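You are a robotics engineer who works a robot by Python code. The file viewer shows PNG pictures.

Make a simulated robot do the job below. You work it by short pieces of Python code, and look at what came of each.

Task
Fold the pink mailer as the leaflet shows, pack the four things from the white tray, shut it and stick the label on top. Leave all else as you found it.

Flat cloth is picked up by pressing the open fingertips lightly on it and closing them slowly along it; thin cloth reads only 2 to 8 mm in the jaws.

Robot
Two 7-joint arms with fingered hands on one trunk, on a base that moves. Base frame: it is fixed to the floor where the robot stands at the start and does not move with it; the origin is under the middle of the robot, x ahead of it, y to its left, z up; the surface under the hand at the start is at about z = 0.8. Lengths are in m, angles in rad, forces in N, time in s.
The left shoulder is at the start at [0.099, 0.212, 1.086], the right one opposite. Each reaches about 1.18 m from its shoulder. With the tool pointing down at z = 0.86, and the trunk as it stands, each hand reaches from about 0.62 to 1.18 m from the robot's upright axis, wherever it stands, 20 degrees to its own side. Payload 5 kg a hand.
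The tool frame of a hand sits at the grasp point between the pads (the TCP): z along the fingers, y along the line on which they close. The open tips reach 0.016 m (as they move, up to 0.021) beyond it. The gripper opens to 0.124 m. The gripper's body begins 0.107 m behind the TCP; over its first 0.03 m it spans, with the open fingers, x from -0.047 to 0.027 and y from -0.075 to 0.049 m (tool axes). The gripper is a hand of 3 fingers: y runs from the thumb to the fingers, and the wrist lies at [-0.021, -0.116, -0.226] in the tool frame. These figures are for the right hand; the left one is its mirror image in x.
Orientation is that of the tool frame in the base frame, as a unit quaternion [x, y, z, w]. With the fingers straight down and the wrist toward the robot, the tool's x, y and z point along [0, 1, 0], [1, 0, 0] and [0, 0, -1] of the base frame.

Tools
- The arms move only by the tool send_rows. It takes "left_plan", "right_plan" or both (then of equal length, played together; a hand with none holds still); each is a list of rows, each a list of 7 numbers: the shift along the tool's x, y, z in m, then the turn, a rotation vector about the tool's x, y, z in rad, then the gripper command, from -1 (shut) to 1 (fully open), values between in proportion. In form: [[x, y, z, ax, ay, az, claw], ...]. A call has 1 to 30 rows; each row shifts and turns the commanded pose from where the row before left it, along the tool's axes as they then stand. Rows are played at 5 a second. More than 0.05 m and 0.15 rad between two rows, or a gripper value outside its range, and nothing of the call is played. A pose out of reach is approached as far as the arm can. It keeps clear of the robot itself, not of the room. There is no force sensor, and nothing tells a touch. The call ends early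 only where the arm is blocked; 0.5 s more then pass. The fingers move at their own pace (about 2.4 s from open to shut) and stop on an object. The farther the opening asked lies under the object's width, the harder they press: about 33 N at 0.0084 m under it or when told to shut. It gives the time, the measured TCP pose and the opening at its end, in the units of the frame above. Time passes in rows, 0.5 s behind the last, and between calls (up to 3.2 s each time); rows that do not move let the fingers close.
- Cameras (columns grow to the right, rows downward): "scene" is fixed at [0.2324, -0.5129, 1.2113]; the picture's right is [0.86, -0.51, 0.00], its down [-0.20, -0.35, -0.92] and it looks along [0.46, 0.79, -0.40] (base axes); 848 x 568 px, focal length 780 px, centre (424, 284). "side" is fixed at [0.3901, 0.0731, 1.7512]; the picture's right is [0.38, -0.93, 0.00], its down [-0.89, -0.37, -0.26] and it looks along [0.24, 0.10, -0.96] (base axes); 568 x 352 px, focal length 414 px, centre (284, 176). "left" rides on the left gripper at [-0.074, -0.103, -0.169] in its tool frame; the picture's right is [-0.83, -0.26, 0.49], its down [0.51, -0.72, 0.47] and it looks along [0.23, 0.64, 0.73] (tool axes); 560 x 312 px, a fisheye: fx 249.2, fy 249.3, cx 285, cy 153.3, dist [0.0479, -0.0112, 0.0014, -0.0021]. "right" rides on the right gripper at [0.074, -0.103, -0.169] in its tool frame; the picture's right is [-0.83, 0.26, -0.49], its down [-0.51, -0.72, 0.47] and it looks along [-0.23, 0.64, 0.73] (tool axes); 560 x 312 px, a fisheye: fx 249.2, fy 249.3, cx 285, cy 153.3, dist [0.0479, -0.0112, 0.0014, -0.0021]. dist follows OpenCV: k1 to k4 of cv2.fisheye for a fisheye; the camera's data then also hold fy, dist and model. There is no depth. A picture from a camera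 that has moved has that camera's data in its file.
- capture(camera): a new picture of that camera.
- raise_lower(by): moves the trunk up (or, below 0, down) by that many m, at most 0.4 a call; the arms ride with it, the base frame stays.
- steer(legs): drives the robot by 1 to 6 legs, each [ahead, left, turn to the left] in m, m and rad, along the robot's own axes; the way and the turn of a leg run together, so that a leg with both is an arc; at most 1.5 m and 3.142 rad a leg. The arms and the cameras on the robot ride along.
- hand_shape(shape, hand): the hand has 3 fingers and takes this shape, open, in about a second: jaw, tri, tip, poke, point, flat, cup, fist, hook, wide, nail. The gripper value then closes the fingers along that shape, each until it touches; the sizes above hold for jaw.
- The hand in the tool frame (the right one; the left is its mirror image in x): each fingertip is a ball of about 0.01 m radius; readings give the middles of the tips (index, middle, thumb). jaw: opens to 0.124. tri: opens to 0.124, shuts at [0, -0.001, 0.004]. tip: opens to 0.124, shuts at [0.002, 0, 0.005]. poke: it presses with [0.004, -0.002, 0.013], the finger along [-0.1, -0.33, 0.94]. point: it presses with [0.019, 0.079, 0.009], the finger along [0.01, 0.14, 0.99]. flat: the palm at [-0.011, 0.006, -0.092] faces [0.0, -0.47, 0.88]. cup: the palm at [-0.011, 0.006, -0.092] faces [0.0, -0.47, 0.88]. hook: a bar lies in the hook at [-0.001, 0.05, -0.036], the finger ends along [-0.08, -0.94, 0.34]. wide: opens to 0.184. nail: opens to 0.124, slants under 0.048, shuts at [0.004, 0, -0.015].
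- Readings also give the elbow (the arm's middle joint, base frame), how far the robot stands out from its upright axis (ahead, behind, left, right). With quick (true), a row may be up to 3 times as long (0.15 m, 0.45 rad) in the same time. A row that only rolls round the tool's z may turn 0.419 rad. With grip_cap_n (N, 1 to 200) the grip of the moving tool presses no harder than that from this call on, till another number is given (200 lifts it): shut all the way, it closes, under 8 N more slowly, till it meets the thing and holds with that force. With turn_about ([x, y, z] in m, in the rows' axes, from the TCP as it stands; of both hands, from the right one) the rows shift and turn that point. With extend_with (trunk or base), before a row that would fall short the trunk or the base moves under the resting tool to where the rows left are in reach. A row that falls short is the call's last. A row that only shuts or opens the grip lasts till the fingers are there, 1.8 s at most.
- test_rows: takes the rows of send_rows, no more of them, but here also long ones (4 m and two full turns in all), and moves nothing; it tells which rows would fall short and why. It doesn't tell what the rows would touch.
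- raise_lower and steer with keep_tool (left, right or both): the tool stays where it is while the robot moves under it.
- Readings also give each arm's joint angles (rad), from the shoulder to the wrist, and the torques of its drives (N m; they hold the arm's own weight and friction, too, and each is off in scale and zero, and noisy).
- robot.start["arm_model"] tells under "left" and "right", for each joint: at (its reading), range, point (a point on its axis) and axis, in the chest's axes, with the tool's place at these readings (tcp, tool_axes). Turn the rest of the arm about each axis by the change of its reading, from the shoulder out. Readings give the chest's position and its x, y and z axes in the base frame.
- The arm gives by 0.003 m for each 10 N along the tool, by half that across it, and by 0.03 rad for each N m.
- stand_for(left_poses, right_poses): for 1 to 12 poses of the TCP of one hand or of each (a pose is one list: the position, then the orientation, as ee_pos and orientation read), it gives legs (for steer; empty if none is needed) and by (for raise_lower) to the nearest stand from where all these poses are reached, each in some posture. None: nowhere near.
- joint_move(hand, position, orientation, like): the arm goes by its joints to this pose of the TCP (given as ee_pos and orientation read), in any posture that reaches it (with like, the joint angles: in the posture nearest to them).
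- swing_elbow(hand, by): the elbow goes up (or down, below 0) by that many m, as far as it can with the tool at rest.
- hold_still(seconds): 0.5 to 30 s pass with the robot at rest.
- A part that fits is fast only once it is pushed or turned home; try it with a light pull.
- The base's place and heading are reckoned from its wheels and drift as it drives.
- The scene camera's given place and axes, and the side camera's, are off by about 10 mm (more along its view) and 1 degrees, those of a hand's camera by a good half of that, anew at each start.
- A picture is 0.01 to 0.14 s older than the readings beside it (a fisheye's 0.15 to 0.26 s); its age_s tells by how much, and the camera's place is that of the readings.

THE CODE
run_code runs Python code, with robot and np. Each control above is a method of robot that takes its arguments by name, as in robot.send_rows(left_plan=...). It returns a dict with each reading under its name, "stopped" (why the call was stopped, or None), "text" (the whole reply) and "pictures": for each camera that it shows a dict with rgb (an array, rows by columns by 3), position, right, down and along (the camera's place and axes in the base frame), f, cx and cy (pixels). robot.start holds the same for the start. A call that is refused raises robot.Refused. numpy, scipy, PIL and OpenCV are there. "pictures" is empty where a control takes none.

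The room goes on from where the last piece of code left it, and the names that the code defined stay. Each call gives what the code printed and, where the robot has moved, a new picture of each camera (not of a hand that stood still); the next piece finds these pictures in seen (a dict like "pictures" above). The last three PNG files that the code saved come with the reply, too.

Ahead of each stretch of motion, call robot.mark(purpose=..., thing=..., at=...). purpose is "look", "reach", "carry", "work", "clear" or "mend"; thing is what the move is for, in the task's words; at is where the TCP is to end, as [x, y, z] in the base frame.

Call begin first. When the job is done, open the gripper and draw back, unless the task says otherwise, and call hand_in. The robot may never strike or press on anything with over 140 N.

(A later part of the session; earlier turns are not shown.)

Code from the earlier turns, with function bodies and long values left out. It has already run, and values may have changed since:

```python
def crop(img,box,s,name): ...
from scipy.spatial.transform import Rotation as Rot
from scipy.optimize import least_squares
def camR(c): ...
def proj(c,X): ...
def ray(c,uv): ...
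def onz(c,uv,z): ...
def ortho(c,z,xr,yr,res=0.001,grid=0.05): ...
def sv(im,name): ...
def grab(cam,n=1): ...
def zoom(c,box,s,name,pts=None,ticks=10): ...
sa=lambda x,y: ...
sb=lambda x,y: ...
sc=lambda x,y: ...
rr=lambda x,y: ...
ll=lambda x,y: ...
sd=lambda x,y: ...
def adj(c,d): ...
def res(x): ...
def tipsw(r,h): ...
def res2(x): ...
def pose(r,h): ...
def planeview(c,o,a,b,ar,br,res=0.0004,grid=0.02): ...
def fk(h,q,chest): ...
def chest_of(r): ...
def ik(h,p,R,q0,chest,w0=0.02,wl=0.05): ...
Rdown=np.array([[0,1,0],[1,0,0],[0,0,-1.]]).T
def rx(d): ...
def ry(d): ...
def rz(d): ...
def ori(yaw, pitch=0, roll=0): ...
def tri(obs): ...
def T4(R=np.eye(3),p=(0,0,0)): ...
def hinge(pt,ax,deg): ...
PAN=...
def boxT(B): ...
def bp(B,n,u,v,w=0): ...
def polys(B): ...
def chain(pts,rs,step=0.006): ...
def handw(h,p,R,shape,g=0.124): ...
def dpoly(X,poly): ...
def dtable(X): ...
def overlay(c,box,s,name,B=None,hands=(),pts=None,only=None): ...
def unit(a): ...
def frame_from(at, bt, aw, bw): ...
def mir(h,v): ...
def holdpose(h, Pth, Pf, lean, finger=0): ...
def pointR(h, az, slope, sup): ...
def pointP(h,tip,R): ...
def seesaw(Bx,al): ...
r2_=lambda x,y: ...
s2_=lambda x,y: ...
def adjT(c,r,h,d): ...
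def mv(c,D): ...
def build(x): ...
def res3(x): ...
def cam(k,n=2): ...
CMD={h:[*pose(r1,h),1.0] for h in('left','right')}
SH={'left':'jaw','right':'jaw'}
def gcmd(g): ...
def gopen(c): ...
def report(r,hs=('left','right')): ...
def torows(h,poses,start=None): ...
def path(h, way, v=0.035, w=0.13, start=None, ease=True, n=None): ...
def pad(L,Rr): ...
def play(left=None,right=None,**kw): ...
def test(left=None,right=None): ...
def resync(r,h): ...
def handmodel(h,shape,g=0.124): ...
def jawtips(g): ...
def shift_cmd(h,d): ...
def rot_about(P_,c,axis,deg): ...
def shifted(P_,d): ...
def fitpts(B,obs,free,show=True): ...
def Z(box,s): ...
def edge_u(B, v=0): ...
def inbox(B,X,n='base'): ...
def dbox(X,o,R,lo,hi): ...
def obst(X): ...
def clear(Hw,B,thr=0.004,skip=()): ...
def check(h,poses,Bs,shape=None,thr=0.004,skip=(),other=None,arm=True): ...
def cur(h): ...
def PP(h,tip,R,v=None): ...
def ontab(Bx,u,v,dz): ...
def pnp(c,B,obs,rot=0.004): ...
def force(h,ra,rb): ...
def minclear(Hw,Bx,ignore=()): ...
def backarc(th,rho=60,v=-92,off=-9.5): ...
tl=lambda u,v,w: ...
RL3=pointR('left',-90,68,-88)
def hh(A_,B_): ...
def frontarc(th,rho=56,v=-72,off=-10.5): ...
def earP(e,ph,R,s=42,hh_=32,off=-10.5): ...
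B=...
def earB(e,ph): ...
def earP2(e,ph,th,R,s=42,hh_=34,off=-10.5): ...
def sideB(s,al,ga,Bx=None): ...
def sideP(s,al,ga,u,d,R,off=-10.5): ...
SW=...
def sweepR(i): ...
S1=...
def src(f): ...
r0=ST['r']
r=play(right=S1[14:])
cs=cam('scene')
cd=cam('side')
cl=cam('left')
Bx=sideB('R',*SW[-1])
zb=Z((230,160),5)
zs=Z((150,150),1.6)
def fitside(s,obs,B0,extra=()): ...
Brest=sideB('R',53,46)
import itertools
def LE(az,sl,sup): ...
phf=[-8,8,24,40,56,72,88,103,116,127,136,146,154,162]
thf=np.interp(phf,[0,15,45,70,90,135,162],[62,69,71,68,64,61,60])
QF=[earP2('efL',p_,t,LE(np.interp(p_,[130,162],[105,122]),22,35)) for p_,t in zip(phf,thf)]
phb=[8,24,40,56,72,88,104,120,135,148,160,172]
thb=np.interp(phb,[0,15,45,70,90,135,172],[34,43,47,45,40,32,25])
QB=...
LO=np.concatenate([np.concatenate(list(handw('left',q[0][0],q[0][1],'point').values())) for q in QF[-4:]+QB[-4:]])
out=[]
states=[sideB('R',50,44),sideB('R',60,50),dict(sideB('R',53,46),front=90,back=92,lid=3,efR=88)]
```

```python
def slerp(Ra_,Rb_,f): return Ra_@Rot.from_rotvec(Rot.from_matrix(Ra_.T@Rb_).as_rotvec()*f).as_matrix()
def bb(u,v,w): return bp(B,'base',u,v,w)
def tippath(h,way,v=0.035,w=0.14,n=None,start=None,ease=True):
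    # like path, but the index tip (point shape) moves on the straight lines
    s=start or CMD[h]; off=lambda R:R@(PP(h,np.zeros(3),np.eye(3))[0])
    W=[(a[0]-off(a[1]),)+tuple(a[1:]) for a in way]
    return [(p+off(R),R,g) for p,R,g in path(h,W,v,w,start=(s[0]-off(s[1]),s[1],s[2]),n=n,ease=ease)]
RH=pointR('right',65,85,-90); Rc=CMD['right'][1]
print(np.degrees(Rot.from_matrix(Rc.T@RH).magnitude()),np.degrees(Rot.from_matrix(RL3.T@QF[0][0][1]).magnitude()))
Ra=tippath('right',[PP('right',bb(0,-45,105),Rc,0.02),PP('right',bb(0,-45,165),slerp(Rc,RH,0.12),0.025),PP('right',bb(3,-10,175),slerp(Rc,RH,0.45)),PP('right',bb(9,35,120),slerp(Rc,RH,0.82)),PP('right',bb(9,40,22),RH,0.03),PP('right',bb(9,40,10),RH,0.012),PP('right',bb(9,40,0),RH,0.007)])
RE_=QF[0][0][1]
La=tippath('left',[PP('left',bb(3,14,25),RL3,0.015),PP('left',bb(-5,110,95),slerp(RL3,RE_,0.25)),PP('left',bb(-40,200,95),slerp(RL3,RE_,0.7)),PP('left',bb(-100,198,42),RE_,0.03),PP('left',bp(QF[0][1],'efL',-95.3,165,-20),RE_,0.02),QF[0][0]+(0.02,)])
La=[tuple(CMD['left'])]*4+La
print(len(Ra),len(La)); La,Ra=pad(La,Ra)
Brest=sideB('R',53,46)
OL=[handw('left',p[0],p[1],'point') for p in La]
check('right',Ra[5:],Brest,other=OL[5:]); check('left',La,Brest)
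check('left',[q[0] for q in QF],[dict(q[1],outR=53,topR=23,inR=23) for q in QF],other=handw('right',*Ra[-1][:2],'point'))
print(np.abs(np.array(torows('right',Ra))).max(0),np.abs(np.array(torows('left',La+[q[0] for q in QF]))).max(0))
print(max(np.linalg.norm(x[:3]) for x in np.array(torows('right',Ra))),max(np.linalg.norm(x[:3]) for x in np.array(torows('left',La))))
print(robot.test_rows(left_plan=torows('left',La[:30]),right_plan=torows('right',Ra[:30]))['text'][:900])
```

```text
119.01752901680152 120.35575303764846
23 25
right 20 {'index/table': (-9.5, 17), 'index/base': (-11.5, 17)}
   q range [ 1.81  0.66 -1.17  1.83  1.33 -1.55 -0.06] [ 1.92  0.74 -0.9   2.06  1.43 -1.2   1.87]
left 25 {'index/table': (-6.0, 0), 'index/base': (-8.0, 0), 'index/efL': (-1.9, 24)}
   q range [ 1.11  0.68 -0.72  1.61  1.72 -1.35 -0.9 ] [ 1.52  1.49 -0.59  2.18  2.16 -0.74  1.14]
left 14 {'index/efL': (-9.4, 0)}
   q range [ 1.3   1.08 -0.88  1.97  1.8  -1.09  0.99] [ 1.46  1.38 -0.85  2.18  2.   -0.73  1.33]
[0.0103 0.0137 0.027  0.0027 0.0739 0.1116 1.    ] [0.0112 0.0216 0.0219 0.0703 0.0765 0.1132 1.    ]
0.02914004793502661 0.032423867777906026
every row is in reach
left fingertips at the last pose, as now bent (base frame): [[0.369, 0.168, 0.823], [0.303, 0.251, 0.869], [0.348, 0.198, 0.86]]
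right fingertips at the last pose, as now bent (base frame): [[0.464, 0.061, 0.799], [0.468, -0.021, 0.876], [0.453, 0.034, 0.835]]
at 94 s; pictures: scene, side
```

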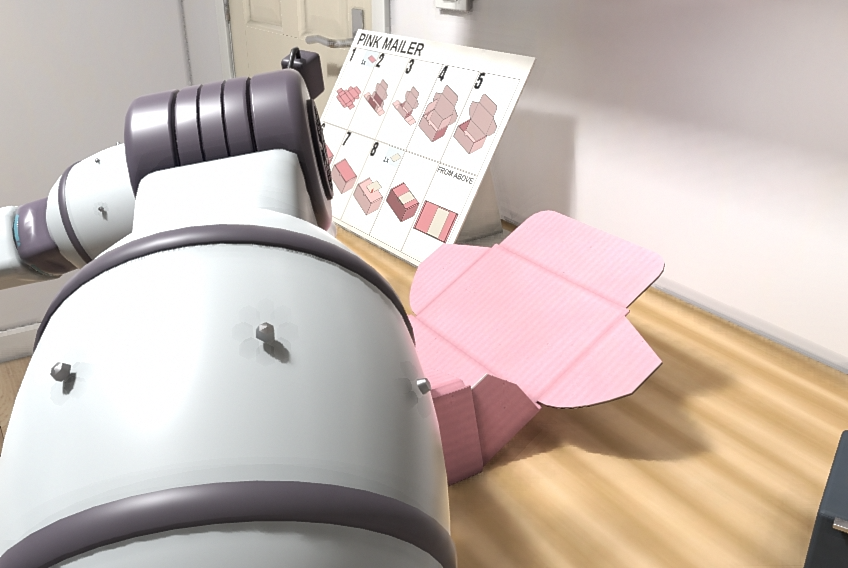

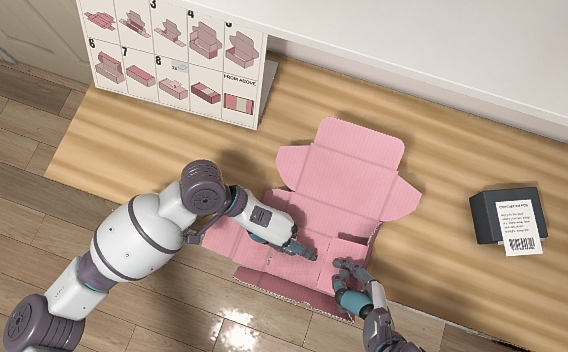

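```python
robot.mark(purpose='reach',thing='front left ear of the pink mailer (right hand holds the base)',at=La[-1][0].tolist())
r=play(left=La,right=Ra)
cs=cam('scene'); cd=cam('side')
overlay(cd,(190,160,450,350),4.2,'b.png',B=Brest,pts=np.r_[tipsw(r,'left')[:1],tipsw(r,'right')[:1]])
overlay(cs,(150,150,748,568),1.8,'a.png',B=Brest)
print(inbox(B,tipsw(r,'left')[0]),inbox(B,tipsw(r,'right')[0]))
```

```text
left p [0.2973 0.1798 0.8552] err mm [ 1.2 -2.   0.9] deg [0.1 0.  0.4] w 0.0 q [ 1.14  1.35 -0.68  2.19  1.92 -0.77  1.15] tq [17.43, 26.26, 21.51, 4.76, 0.41, 1.5, -0.3]
right p [ 0.4596 -0.0125  0.8128] err mm [ 2.2 -1.7  7.2] deg [ 2.  -0.7 -0.1] w 0.0002 q [ 1.75  0.65 -1.07  1.84  1.31 -1.23 -0.08] tq [44.53, 2.63, 11.27, 5.31, 0.09, -0.18, -0.23]
t 100.2 stopped None chest [-0.1937, -0.0015, 1.0978]
[-90.5225 142.6133  22.876 ] [10.534  37.7467  9.1731]
at 100 s; pictures: scene, right, left, side, b.png, a.png
```

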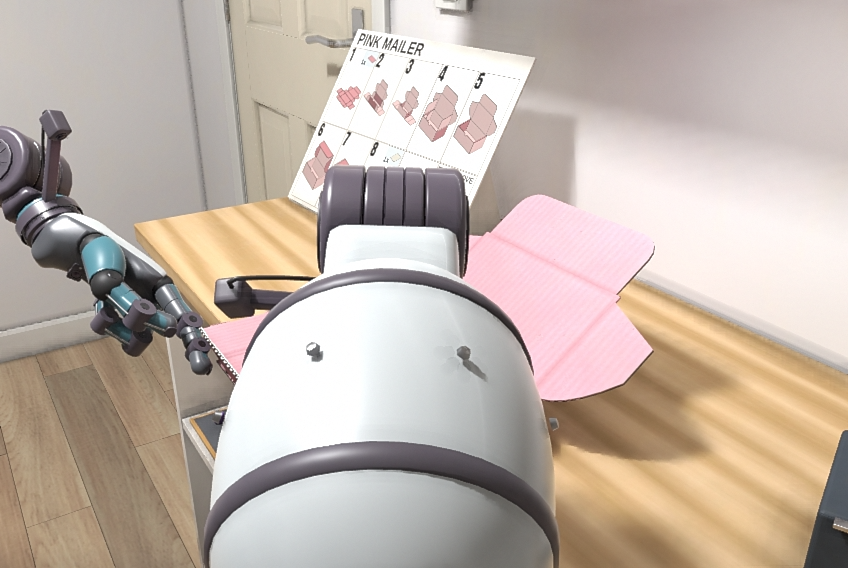

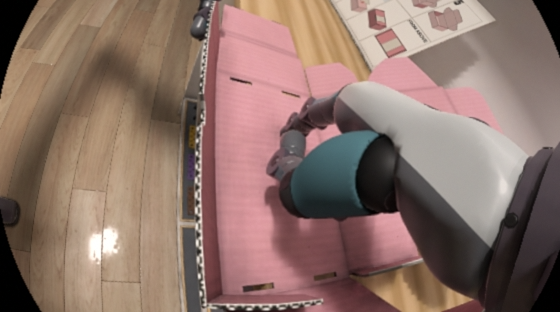

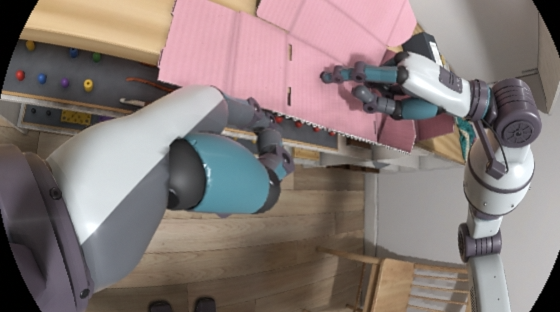

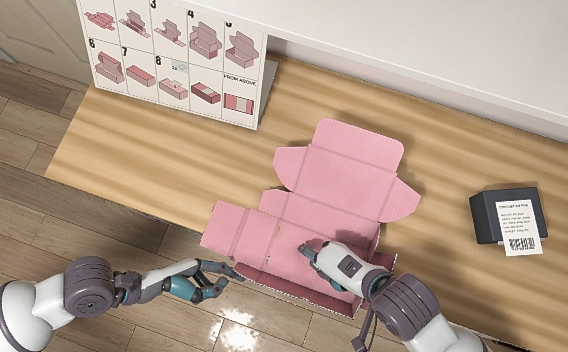

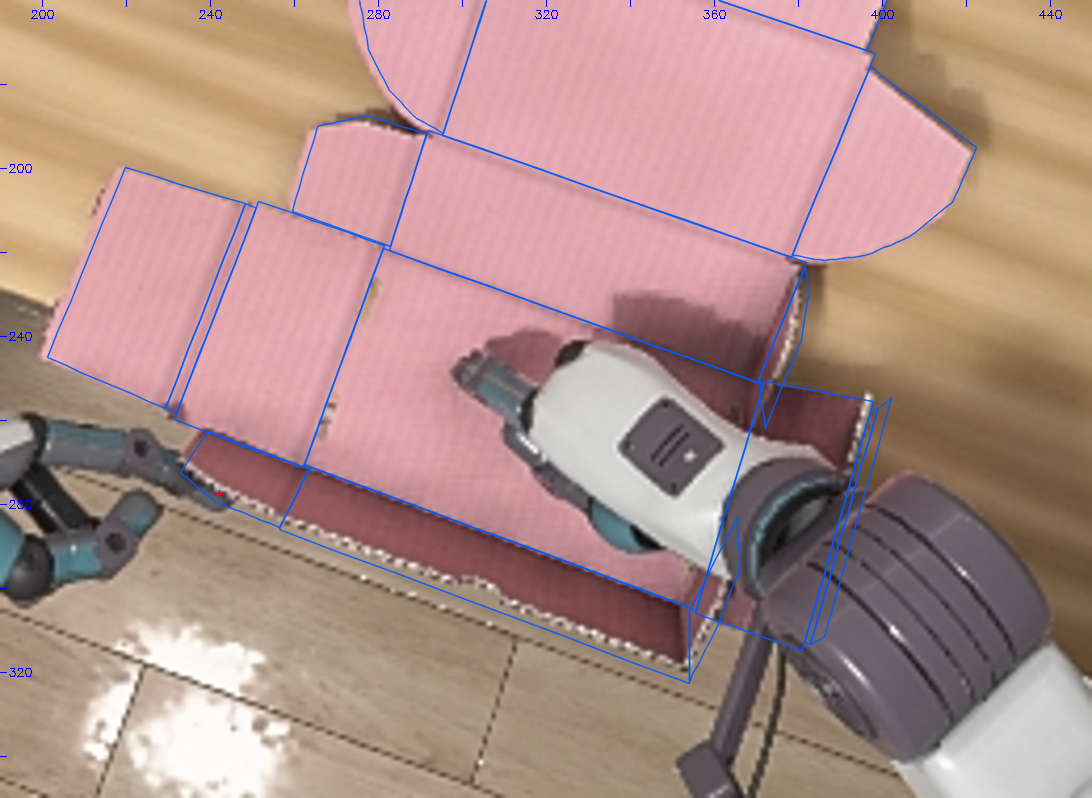

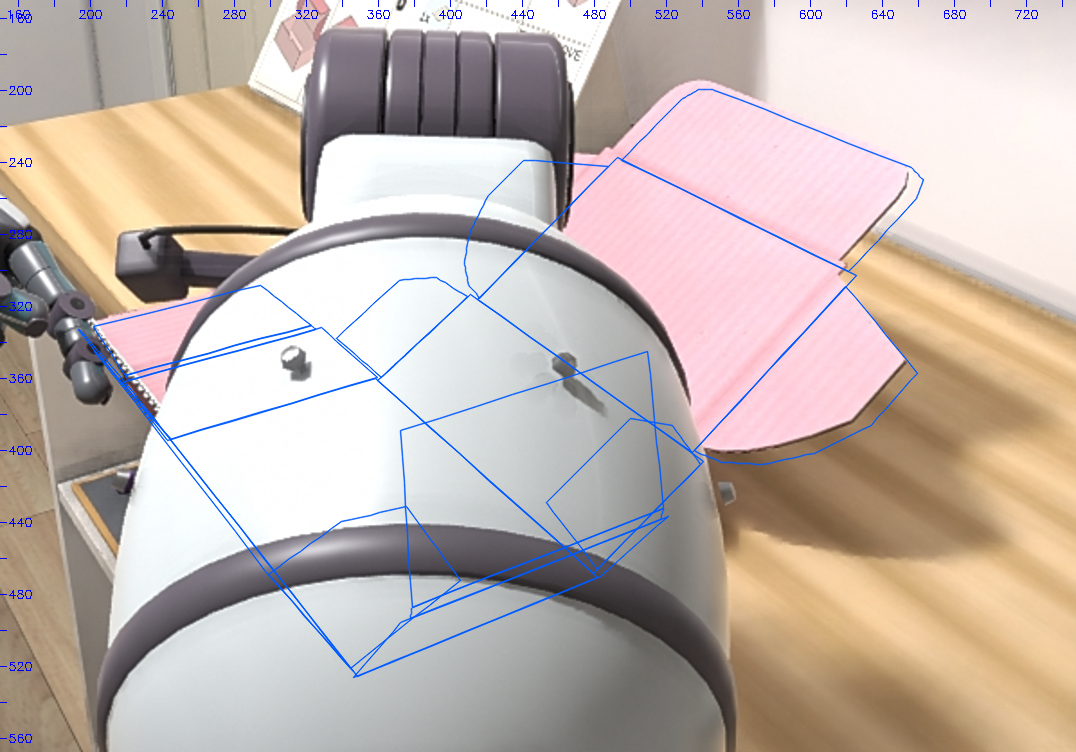

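```python
robot.mark(purpose='work',thing='front left ear of the pink mailer',at=QF[-1][0][0].tolist())
r0=r
r=play(left=[q[0] for q in QF[1:]]); print(force('left',r0,r))
cd=cam('side'); cr=cam('right'); Bx=dict(QF[-1][1],outR=53,topR=23,inR=23)
overlay(cd,(190,180,370,330),5,'b.png',B=Bx)
overlay(cr,(140,0,400,170),4,'a.png',B=Bx)
```

```text
left p [0.3396 0.1268 0.8733] err mm [ 0.5 -0.1  0.5] deg [0.1 0.  0.2] w 0.119 q [ 1.36  1.04 -0.73  1.97  1.94 -1.15  1.02] tq [26.2, 18.1, 20.57, 6.35, 0.76, 0.98, -0.33]
t 103.2 stopped None chest [-0.1933, -0.0015, 1.0979]
[1.5 3.6 0.3]
at 103 s; pictures: scene, right, left, side, b.png, a.png
```

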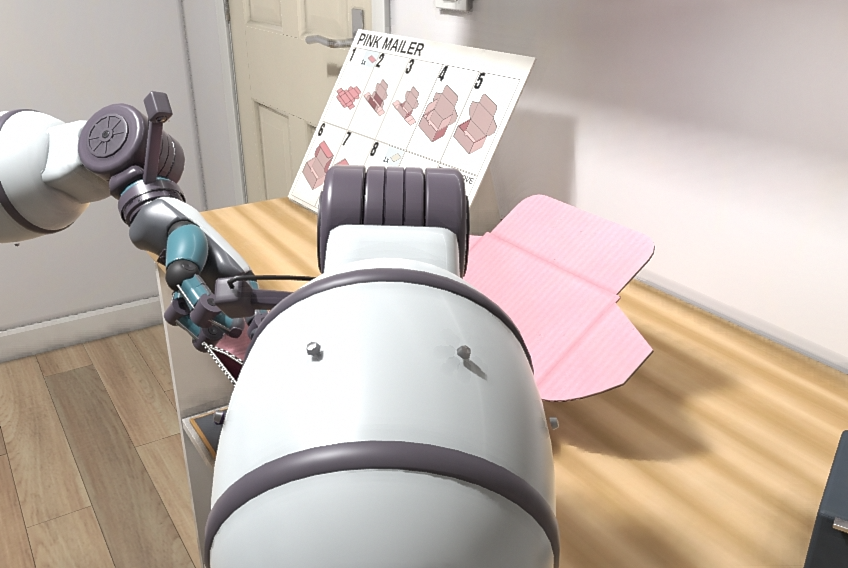

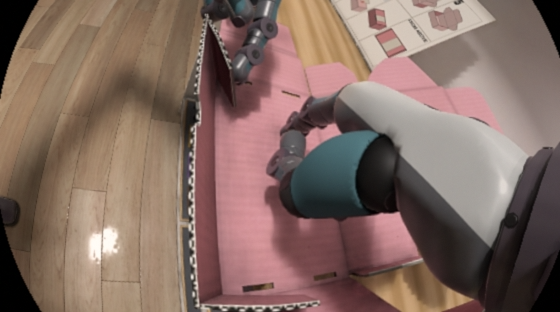

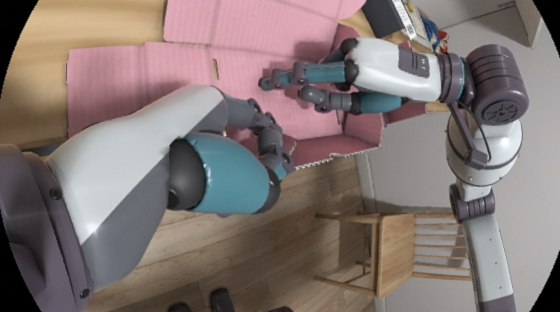

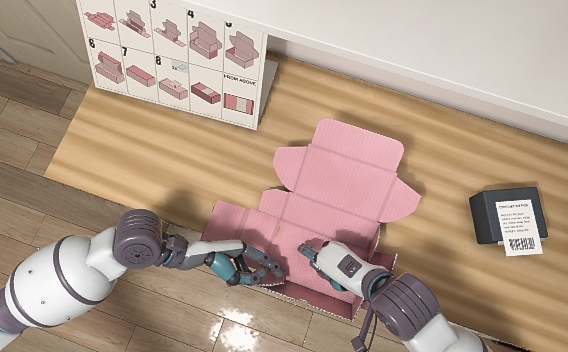

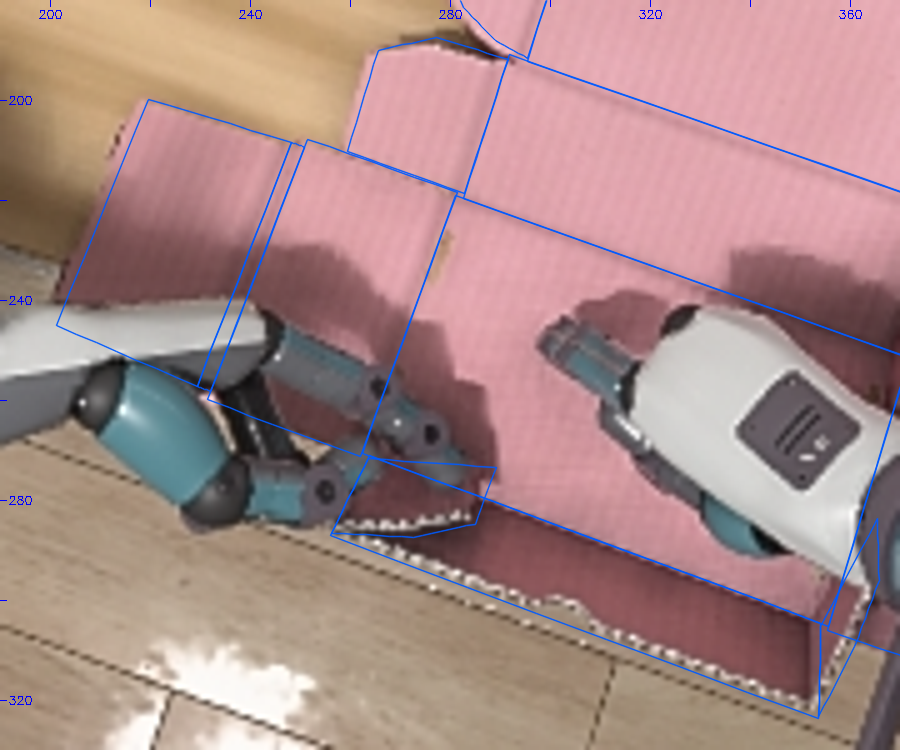

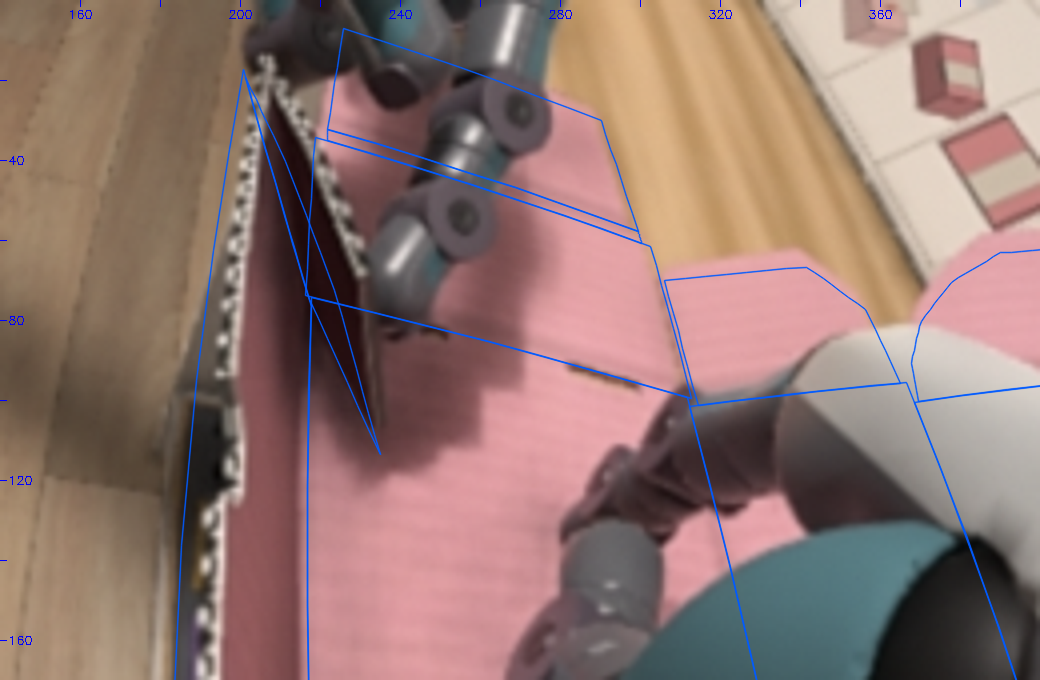

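```python
Q2=[earP2('efL',171,59,LE(126,22,35))]
check('left',[q[0] for q in Q2],[q[1] for q in Q2],arm=False)
E1=LE(105,22,35); E2=LE(105,20,45)
back1=path('left',[earP2('efL',135,64,LE(110,22,35),off=-12)[0]+(0.02,),earP2('efL',100,66,E1,off=-13)[0]+(0.025,),PP('left',bb(-22,155,45),E1),PP('left',bb(30,195,42),E2),PP('left',bb(102,190,18),E2),PP('left',bb(104,149,14.5),E2,0.025)],start=Q2[-1][0])
check('left',back1[3:],dict(Brest,efL=85,back=35))
check('left',[q[0] for q in QB],[q[1] for q in QB],other=handw('right',*pose(r,'right'),'point'))
print(len(back1))
```

```text
left 1 {'index/efL': (-1.0, 0)}
left 9 {'index/efL': (-1.5, 0), 'index/ebL': (-3.0, 8)}
   q range [ 1.26  0.94 -0.76  1.62  1.84 -1.19  1.16] [ 1.48  1.22 -0.67  2.08  1.96 -0.92  1.25]
left 12 {'index/ebL': (-2.9, 0)}
   q range [ 1.48  0.89 -0.87  1.67  1.55 -1.16  1.24] [ 1.57  1.   -0.75  1.84  1.86 -1.09  1.65]
12
at 103 s; pictures: none, as the robot has not moved
```

```python
robot.mark(purpose='reach',thing='back left ear of the pink mailer',at=back1[-1][0].tolist())
r=play(left=[Q2[0][0],Q2[0][0]]+back1)
cd=cam('side'); cr=cam('right'); Bx=dict(Brest,efL=88,back=37,front=64)
overlay(cd,(190,160,370,310),5,'b.png',B=Bx,pts=tipsw(r,'left')[:1])
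overlay(cr,(140,0,400,170),4,'a.png',B=Bx,pts=tipsw(r,'left')[:1])
print(inbox(B,tipsw(r,'left')[0]))
```

```text
left p [0.4966 0.1895 0.8589] err mm [-0.2  0.9  0.9] deg [-0.2  0.1  0. ] w 0.0002 q [ 1.48  0.94 -0.76  1.64  1.85 -1.16  1.22] tq [32.0, 17.47, 22.27, 7.24, 0.69, 1.31, -0.3]
t 106.4 stopped None chest [-0.1935, -0.0014, 1.098]
[102.8068 149.3947  14.1859]
at 106 s; pictures: scene, right, left, side, b.png, a.png
```

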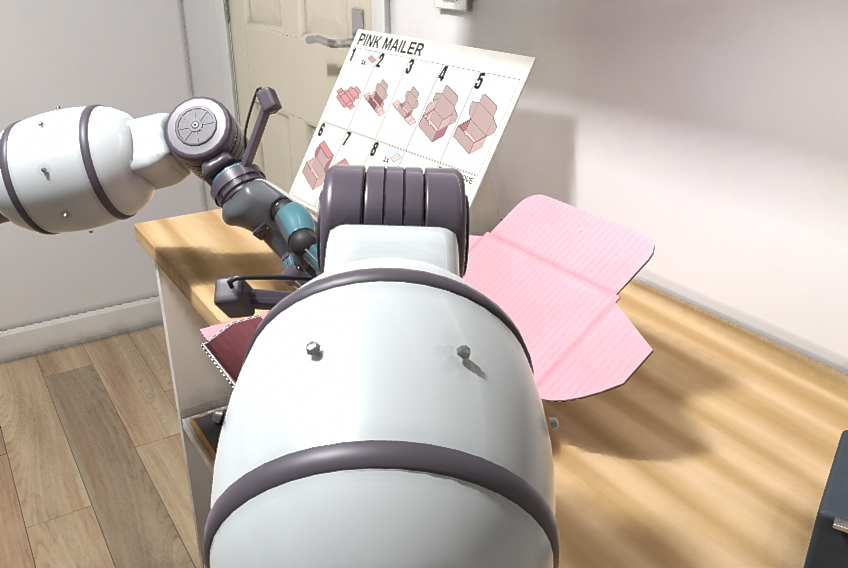

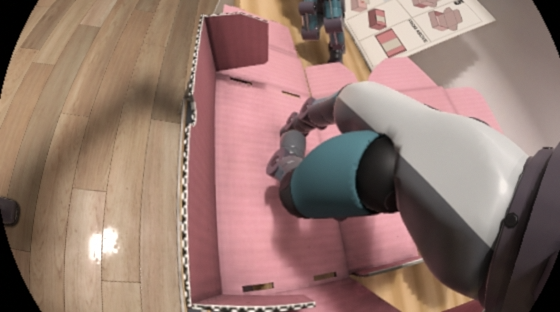

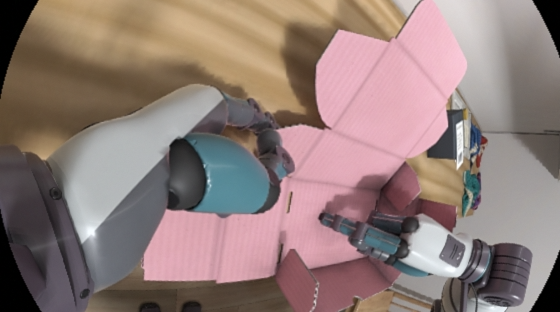

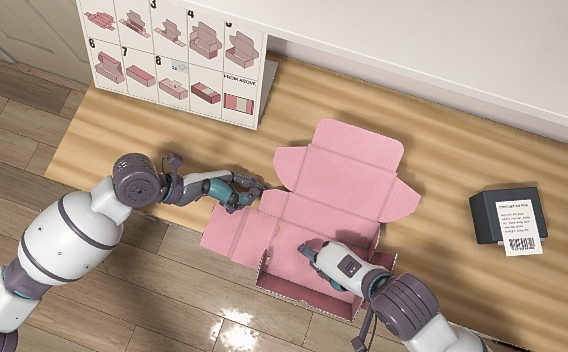

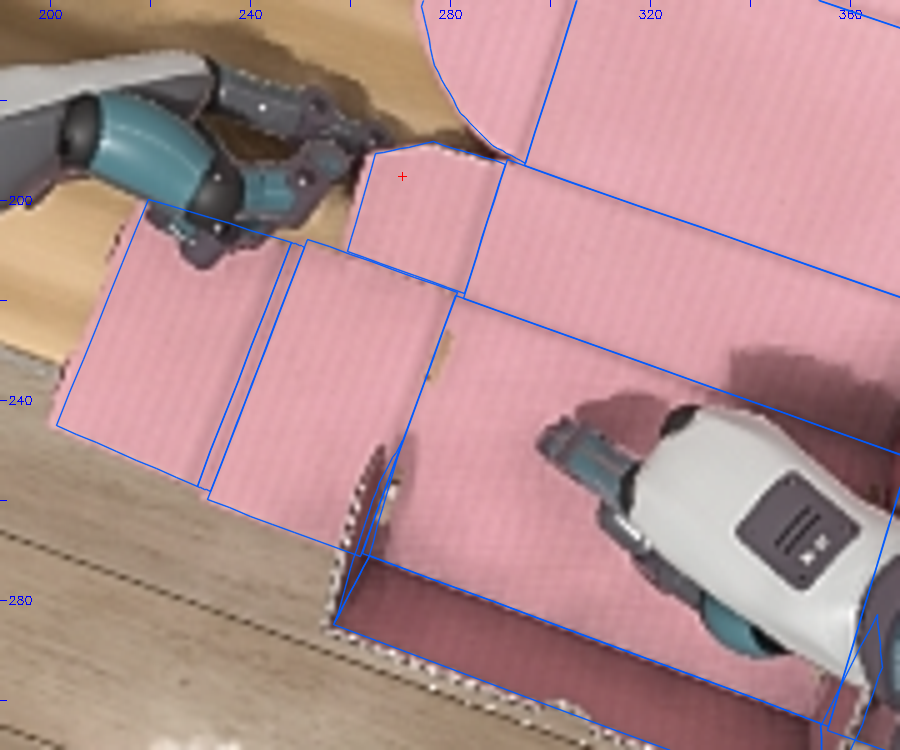

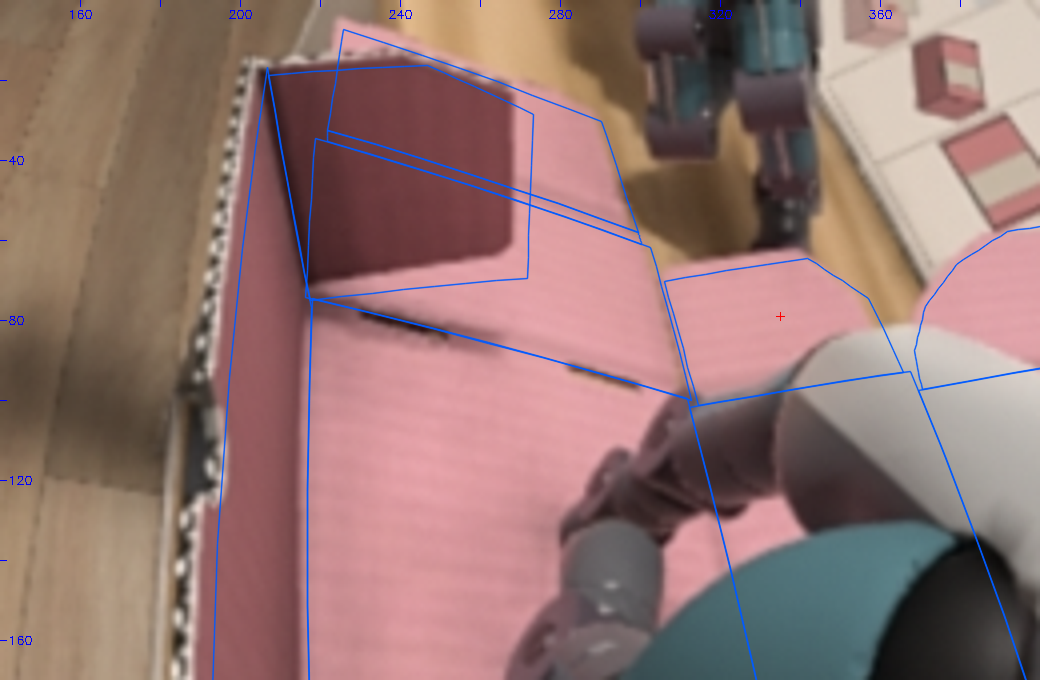

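```python
robot.mark(purpose='work',thing='back left ear of the pink mailer',at=QB[-1][0][0].tolist())
r0=r
r=play(left=[q[0] for q in QB]); print(force('left',r0,r))
cd=cam('side'); cr=cam('right'); cl=cam('left'); Bx=dict(QB[-1][1],outR=53,topR=23,inR=23,efL=84)
overlay(cd,(220,150,380,280),6,'b.png',B=Bx)
overlay(cl,(150,0,480,250),3,'a.png',B=Bx)
```

```text
left p [0.49   0.093  0.8754] err mm [ 1.6  1.4 -0.4] deg [-0.3  0.1  0. ] w 0.0002 q [ 1.58  0.89 -0.88  1.83  1.56 -1.08  1.64] tq [31.68, 11.52, 21.24, 6.23, 0.03, 1.41, -0.21]
t 110.1 stopped None chest [-0.1938, -0.0012, 1.0983]
[-5.4  4.3  4.8]
at 110 s; pictures: scene, right, left, side, b.png, a.png
```

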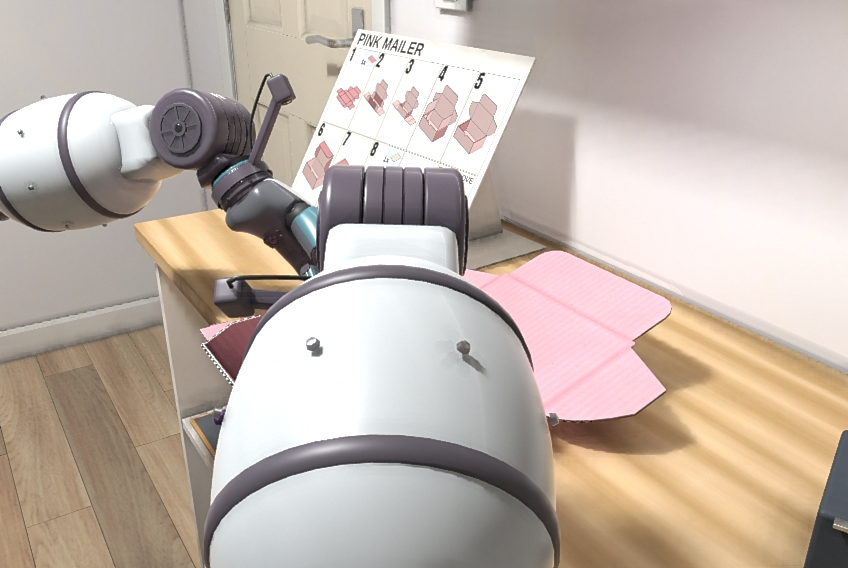

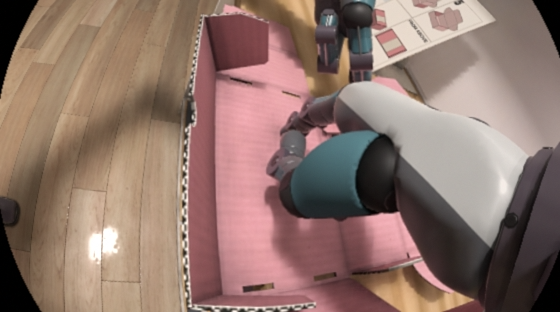

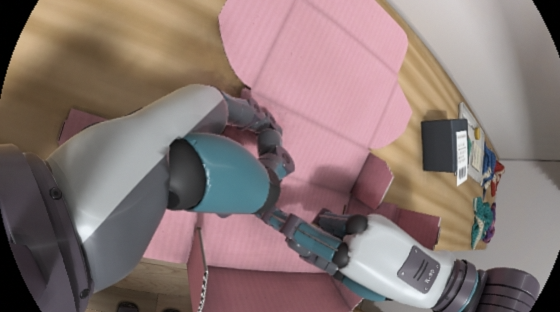

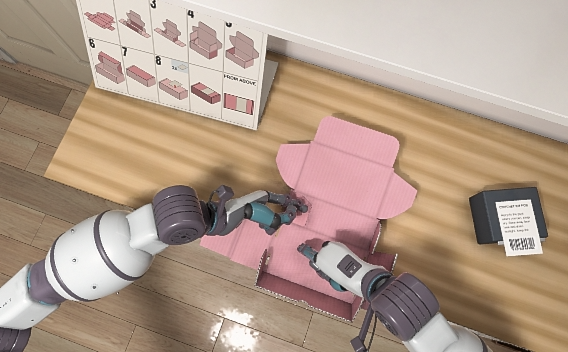

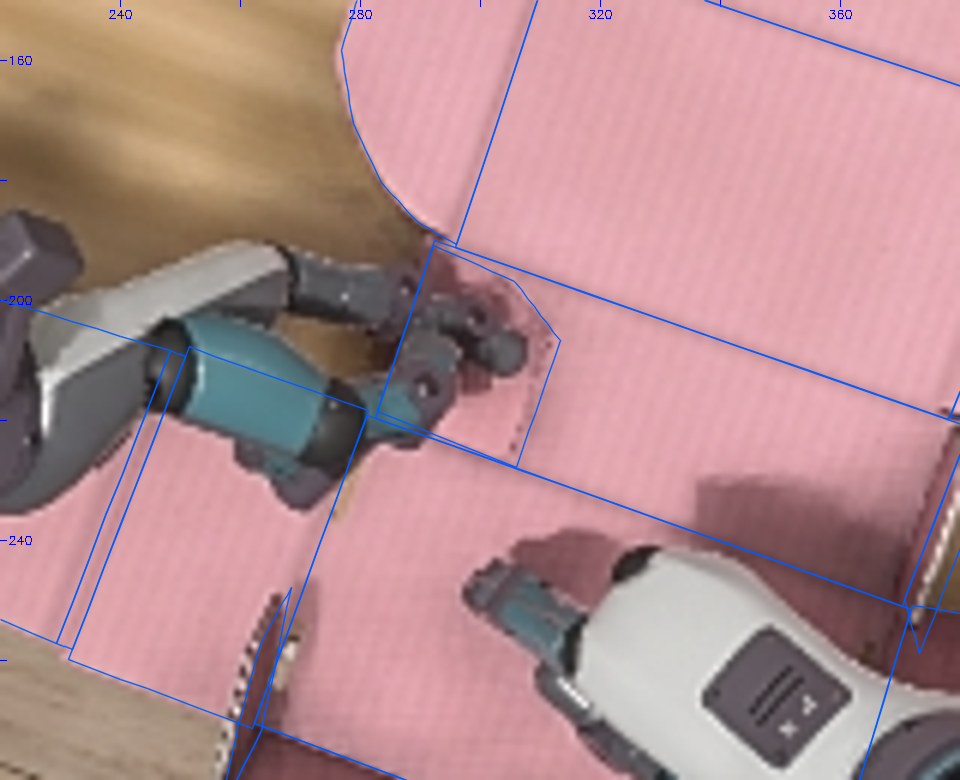

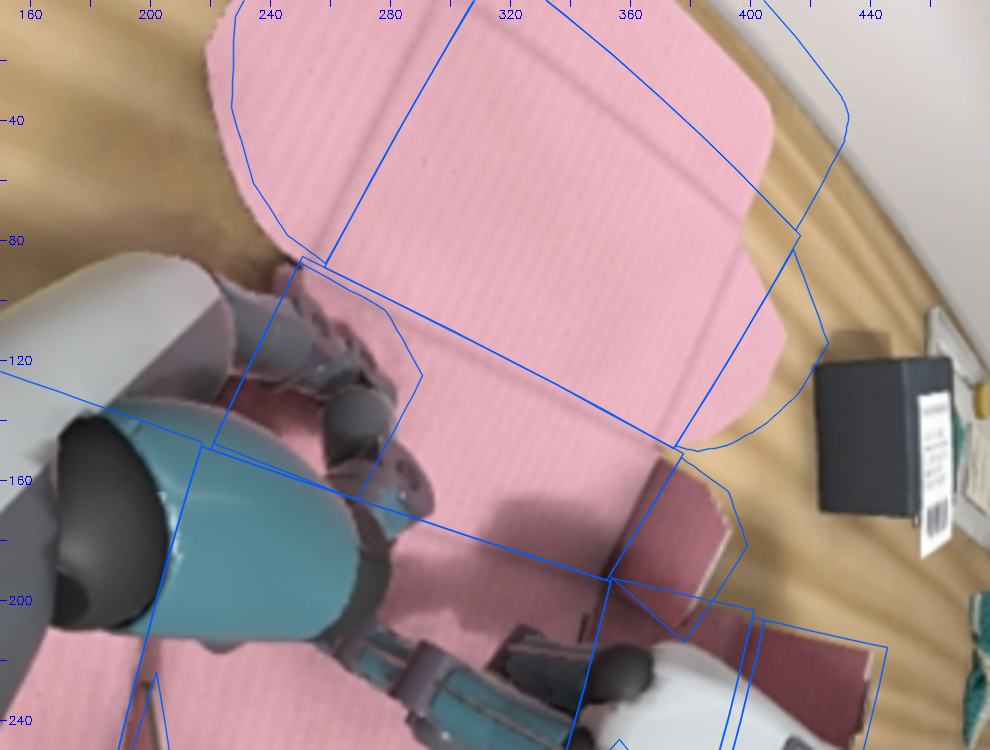

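```python
WT=np.array([[0.009,0.102,-0.020],[-0.016,0.103,-0.019],[0,-0.102,-0.022]])
def widetips(g):
    if g<=0.124: return jawtips(g)
    f=(g-0.124)/0.06; t=jawtips(0.124); o=t+(WT-t)*f; o[:,2]=t[:,2]+(WT[:,2]-t[:,2])*(0.6*f+0.4*f*f); return o
_hm2=handmodel
def handmodel(h,shape,g=0.124):
    if shape!='wide': return _hm2(h,shape,g)
    g=g*0.184/0.124   # check() hands in gopen(cmd)
    H=_hm2('right','jaw',min(g,0.124))
    if g>0.124:
        f=(g-0.124)/0.06; t=widetips(g)
        for n,tp,kx in(('index',t[0],0.010),('middle',t[1],-0.016)):
            H[n]=chain([(kx,0.047,-0.09),(tp[0],0.066+0.022*f,-0.039-0.017*f),(tp[0],tp[1]+0.002,tp[2]-0.016),tp],[0.012,0.012,0.011,0.0105])
        tp=t[2]; H['thumb']=chain([(0,-0.03,-0.112),(0,-0.046-0.022*f,-0.058-0.012*f),(0,tp[1]+0.011,tp[2]-0.021),tp],[0.019,0.015,0.012,0.0105])
    if h=='left':
        for k in H: H[k]=H[k]*[-1,1,1,1]
    return H
def wcmd(g): return float(np.clip(g/0.184*2-1,-1,1))
def RW(sl,rho,tilt=0): return rz(B['yaw'])@ry(rho)@rx(-(90-sl))@Rdown@rx(tilt)
def WP(tip,R,g,k=1,v=None):
    t=widetips(g)[k]*[-1,1,1]; return (tip-R@t,R,wcmd(g))+((v,) if v else ())
print(np.round(RW(15,45,10),2))
Bw=dict(Brest,efL=84,ebL=86,front=61,back=32,lid=0)
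RHh=handw('right',*pose(r,'right'),'point')
out=[]
for sl,rho,tilt in itertools.product((8,15,22),(35,45,55),(0,10,20)):
    R=RW(sl,rho,tilt); best=None
    for u in range(100,126,3):
        P_=WP(bb(u,93,12.5),R,0.184); m=minclear(handw('left',P_[0],R,'wide'),Bw,('middle/table',))
        if best is None or m>best[0]: best=(m,u)
    out.append((best,sl,rho,tilt))
for o in sorted(out,reverse=True)[:10]: print(o)
```

```text
[[-0.69  0.67 -0.27]
 [ 0.23 -0.14 -0.96]
 [-0.68 -0.73 -0.06]]
(((0.2, 'index/flL'), 109), 8, 55, 20)
(((-2.1, 'index/back'), 103), 8, 55, 10)
(((-2.5, 'index/flL'), 112), 8, 45, 20)
(((-3.2, 'index/flL'), 103), 15, 55, 20)
(((-3.7, 'index/flL'), 103), 8, 55, 0)
(((-4.4, 'index/flL'), 100), 15, 55, 10)
(((-4.8, 'index/flL'), 109), 8, 45, 10)
(((-5.0, 'index/back'), 106), 8, 45, 0)
(((-5.2, 'index/flL'), 115), 8, 35, 20)
(((-6.0, 'index/flL'), 106), 15, 45, 20)
at 110 s; pictures: none, as the robot has not moved
```

```python
Rw0=RW(12,52,15)
ENT=WP(bb(108,93,13.5),Rw0,0.184)
SO=(ENT[0]+rz(B['yaw'])@np.array([0,0.068,0.006]),Rw0,1.0)
La=path('left',[earP2('ebL',140,29,LE(101,24,45),hh_=43,off=-12)[0]+(0.02,),earP2('ebL',100,32,LE(100,20,48),hh_=43,off=-15)[0]+(0.025,),SO+(0.03,)])
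print(len(La),inbox(B,SO[0]),inbox(B,SO[0]-Rw0@PP('left',np.zeros(3),np.eye(3))[0]))
check('left',La[3:],Bw,other=RHh); check('left',[SO],Bw,shape='wide',thr=0.015)
```

```text
7 [ 57.4135 165.7977 112.4731] [114.8013 142.5522  62.213 ]
left 4 {'index/ebL': (-2.6, 0)}
   q range [ 1.46  0.87 -0.76  1.5   1.81 -1.26  1.28] [ 1.51  0.97 -0.66  1.78  2.1  -1.12  1.5 ]
left 1 {'middle/table': (6.6, 0)}
   q range [ 1.44  0.85 -0.61  1.5   2.07 -1.28  1.3 ] [ 1.44  0.85 -0.61  1.5   2.07 -1.28  1.3 ]
at 110 s; pictures: none, as the robot has not moved
```

```python
robot.mark(purpose='reach',thing='back and front walls of the pink mailer',at=ENT[0].tolist())
r=play(left=La)
r=robot.hand_shape(shape='wide',hand='left'); SH['left']='wide'; report(r,['left']); print(r['left_fingertips'])
cd=cam('side'); cr=cam('right'); cl=cam('left')
Hw=handw('left',*pose(r,'left'),'wide')
overlay(cd,(170,140,370,300),5,'b.png',B=Bw,hands=[{k:Hw[k] for k in('index','middle','thumb')}])
overlay(cl,(60,0,480,312),2.5,'a.png',B=Bw,hands=[{k:Hw[k] for k in('index','middle','thumb')}])
```

```text
left p [0.5182 0.194  0.913 ] err mm [ 1.4 -0.8 -1.1] deg [-0.  -0.2  0. ] w 0.1189 q [ 1.48  0.88 -0.69  1.49  2.12 -1.24  1.27] tq [34.41, 16.96, 21.23, 7.8, 1.02, 0.93, -0.36]
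t 112.8 stopped None chest [-0.1936, -0.0013, 1.0983]
left p [0.5183 0.1942 0.9128] err mm [ 1.5 -0.6 -1.3] deg [-0.  -0.2  0. ] w 0.1526 q [ 1.48  0.88 -0.69  1.49  2.12 -1.24  1.27] tq [34.21, 17.33, 21.06, 7.93, 0.96, 0.89, -0.32]
t 113.7 stopped None chest [-0.1935, -0.0013, 1.0982]
[[-0.0088, 0.101, -0.0193], [0.0169, 0.0935, -0.0144], [-0.0024, -0.099, -0.0136]]
at 114 s; pictures: scene, left, side, b.png, a.png
```

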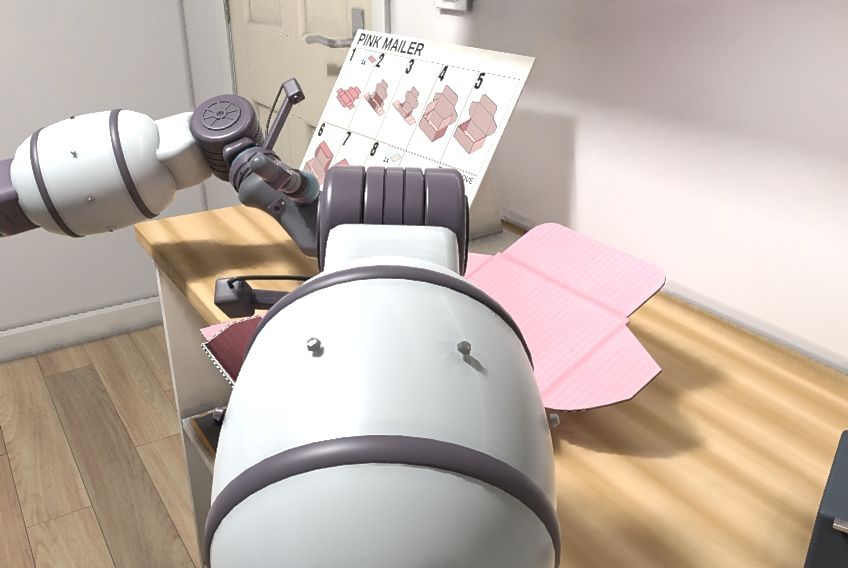

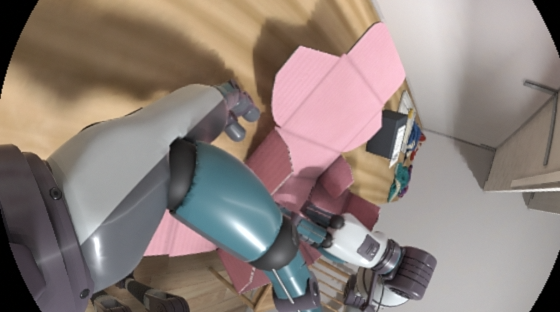

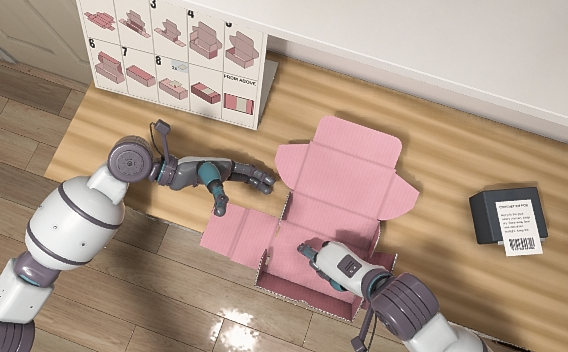

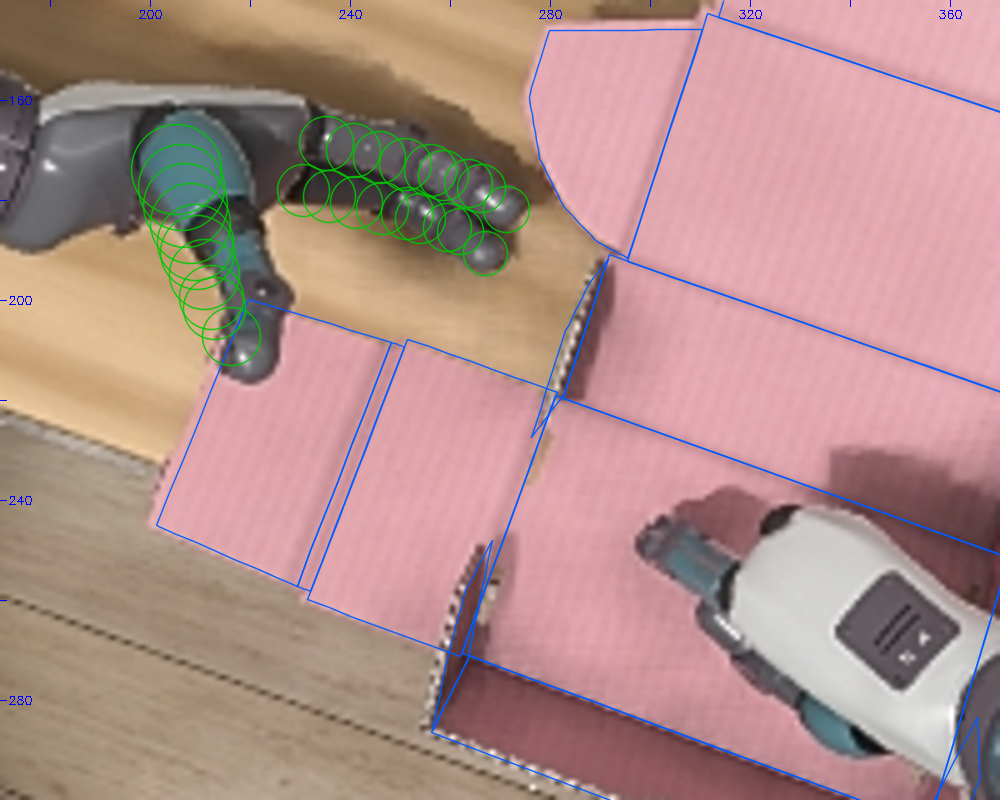

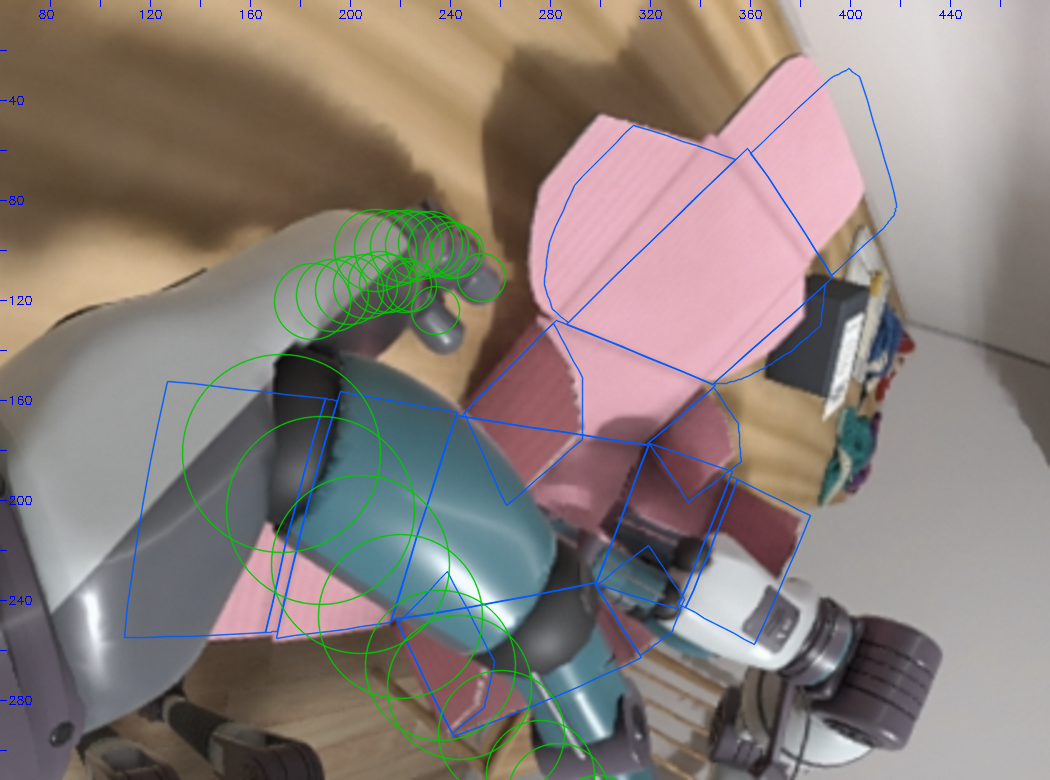

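```python
c_=robot.capture(camera='scene'); print({k:c_[k] for k in c_ if 'left' in k and ('finger' in k or 'grip' in k)})
cs=cam('scene')
for a in(28,): overlay(cs,(440,190,720,450),4,'a.png',B=dict(Bw,back=a,lid=0))
```

```text
{}
at 114 s; pictures: a.png
```

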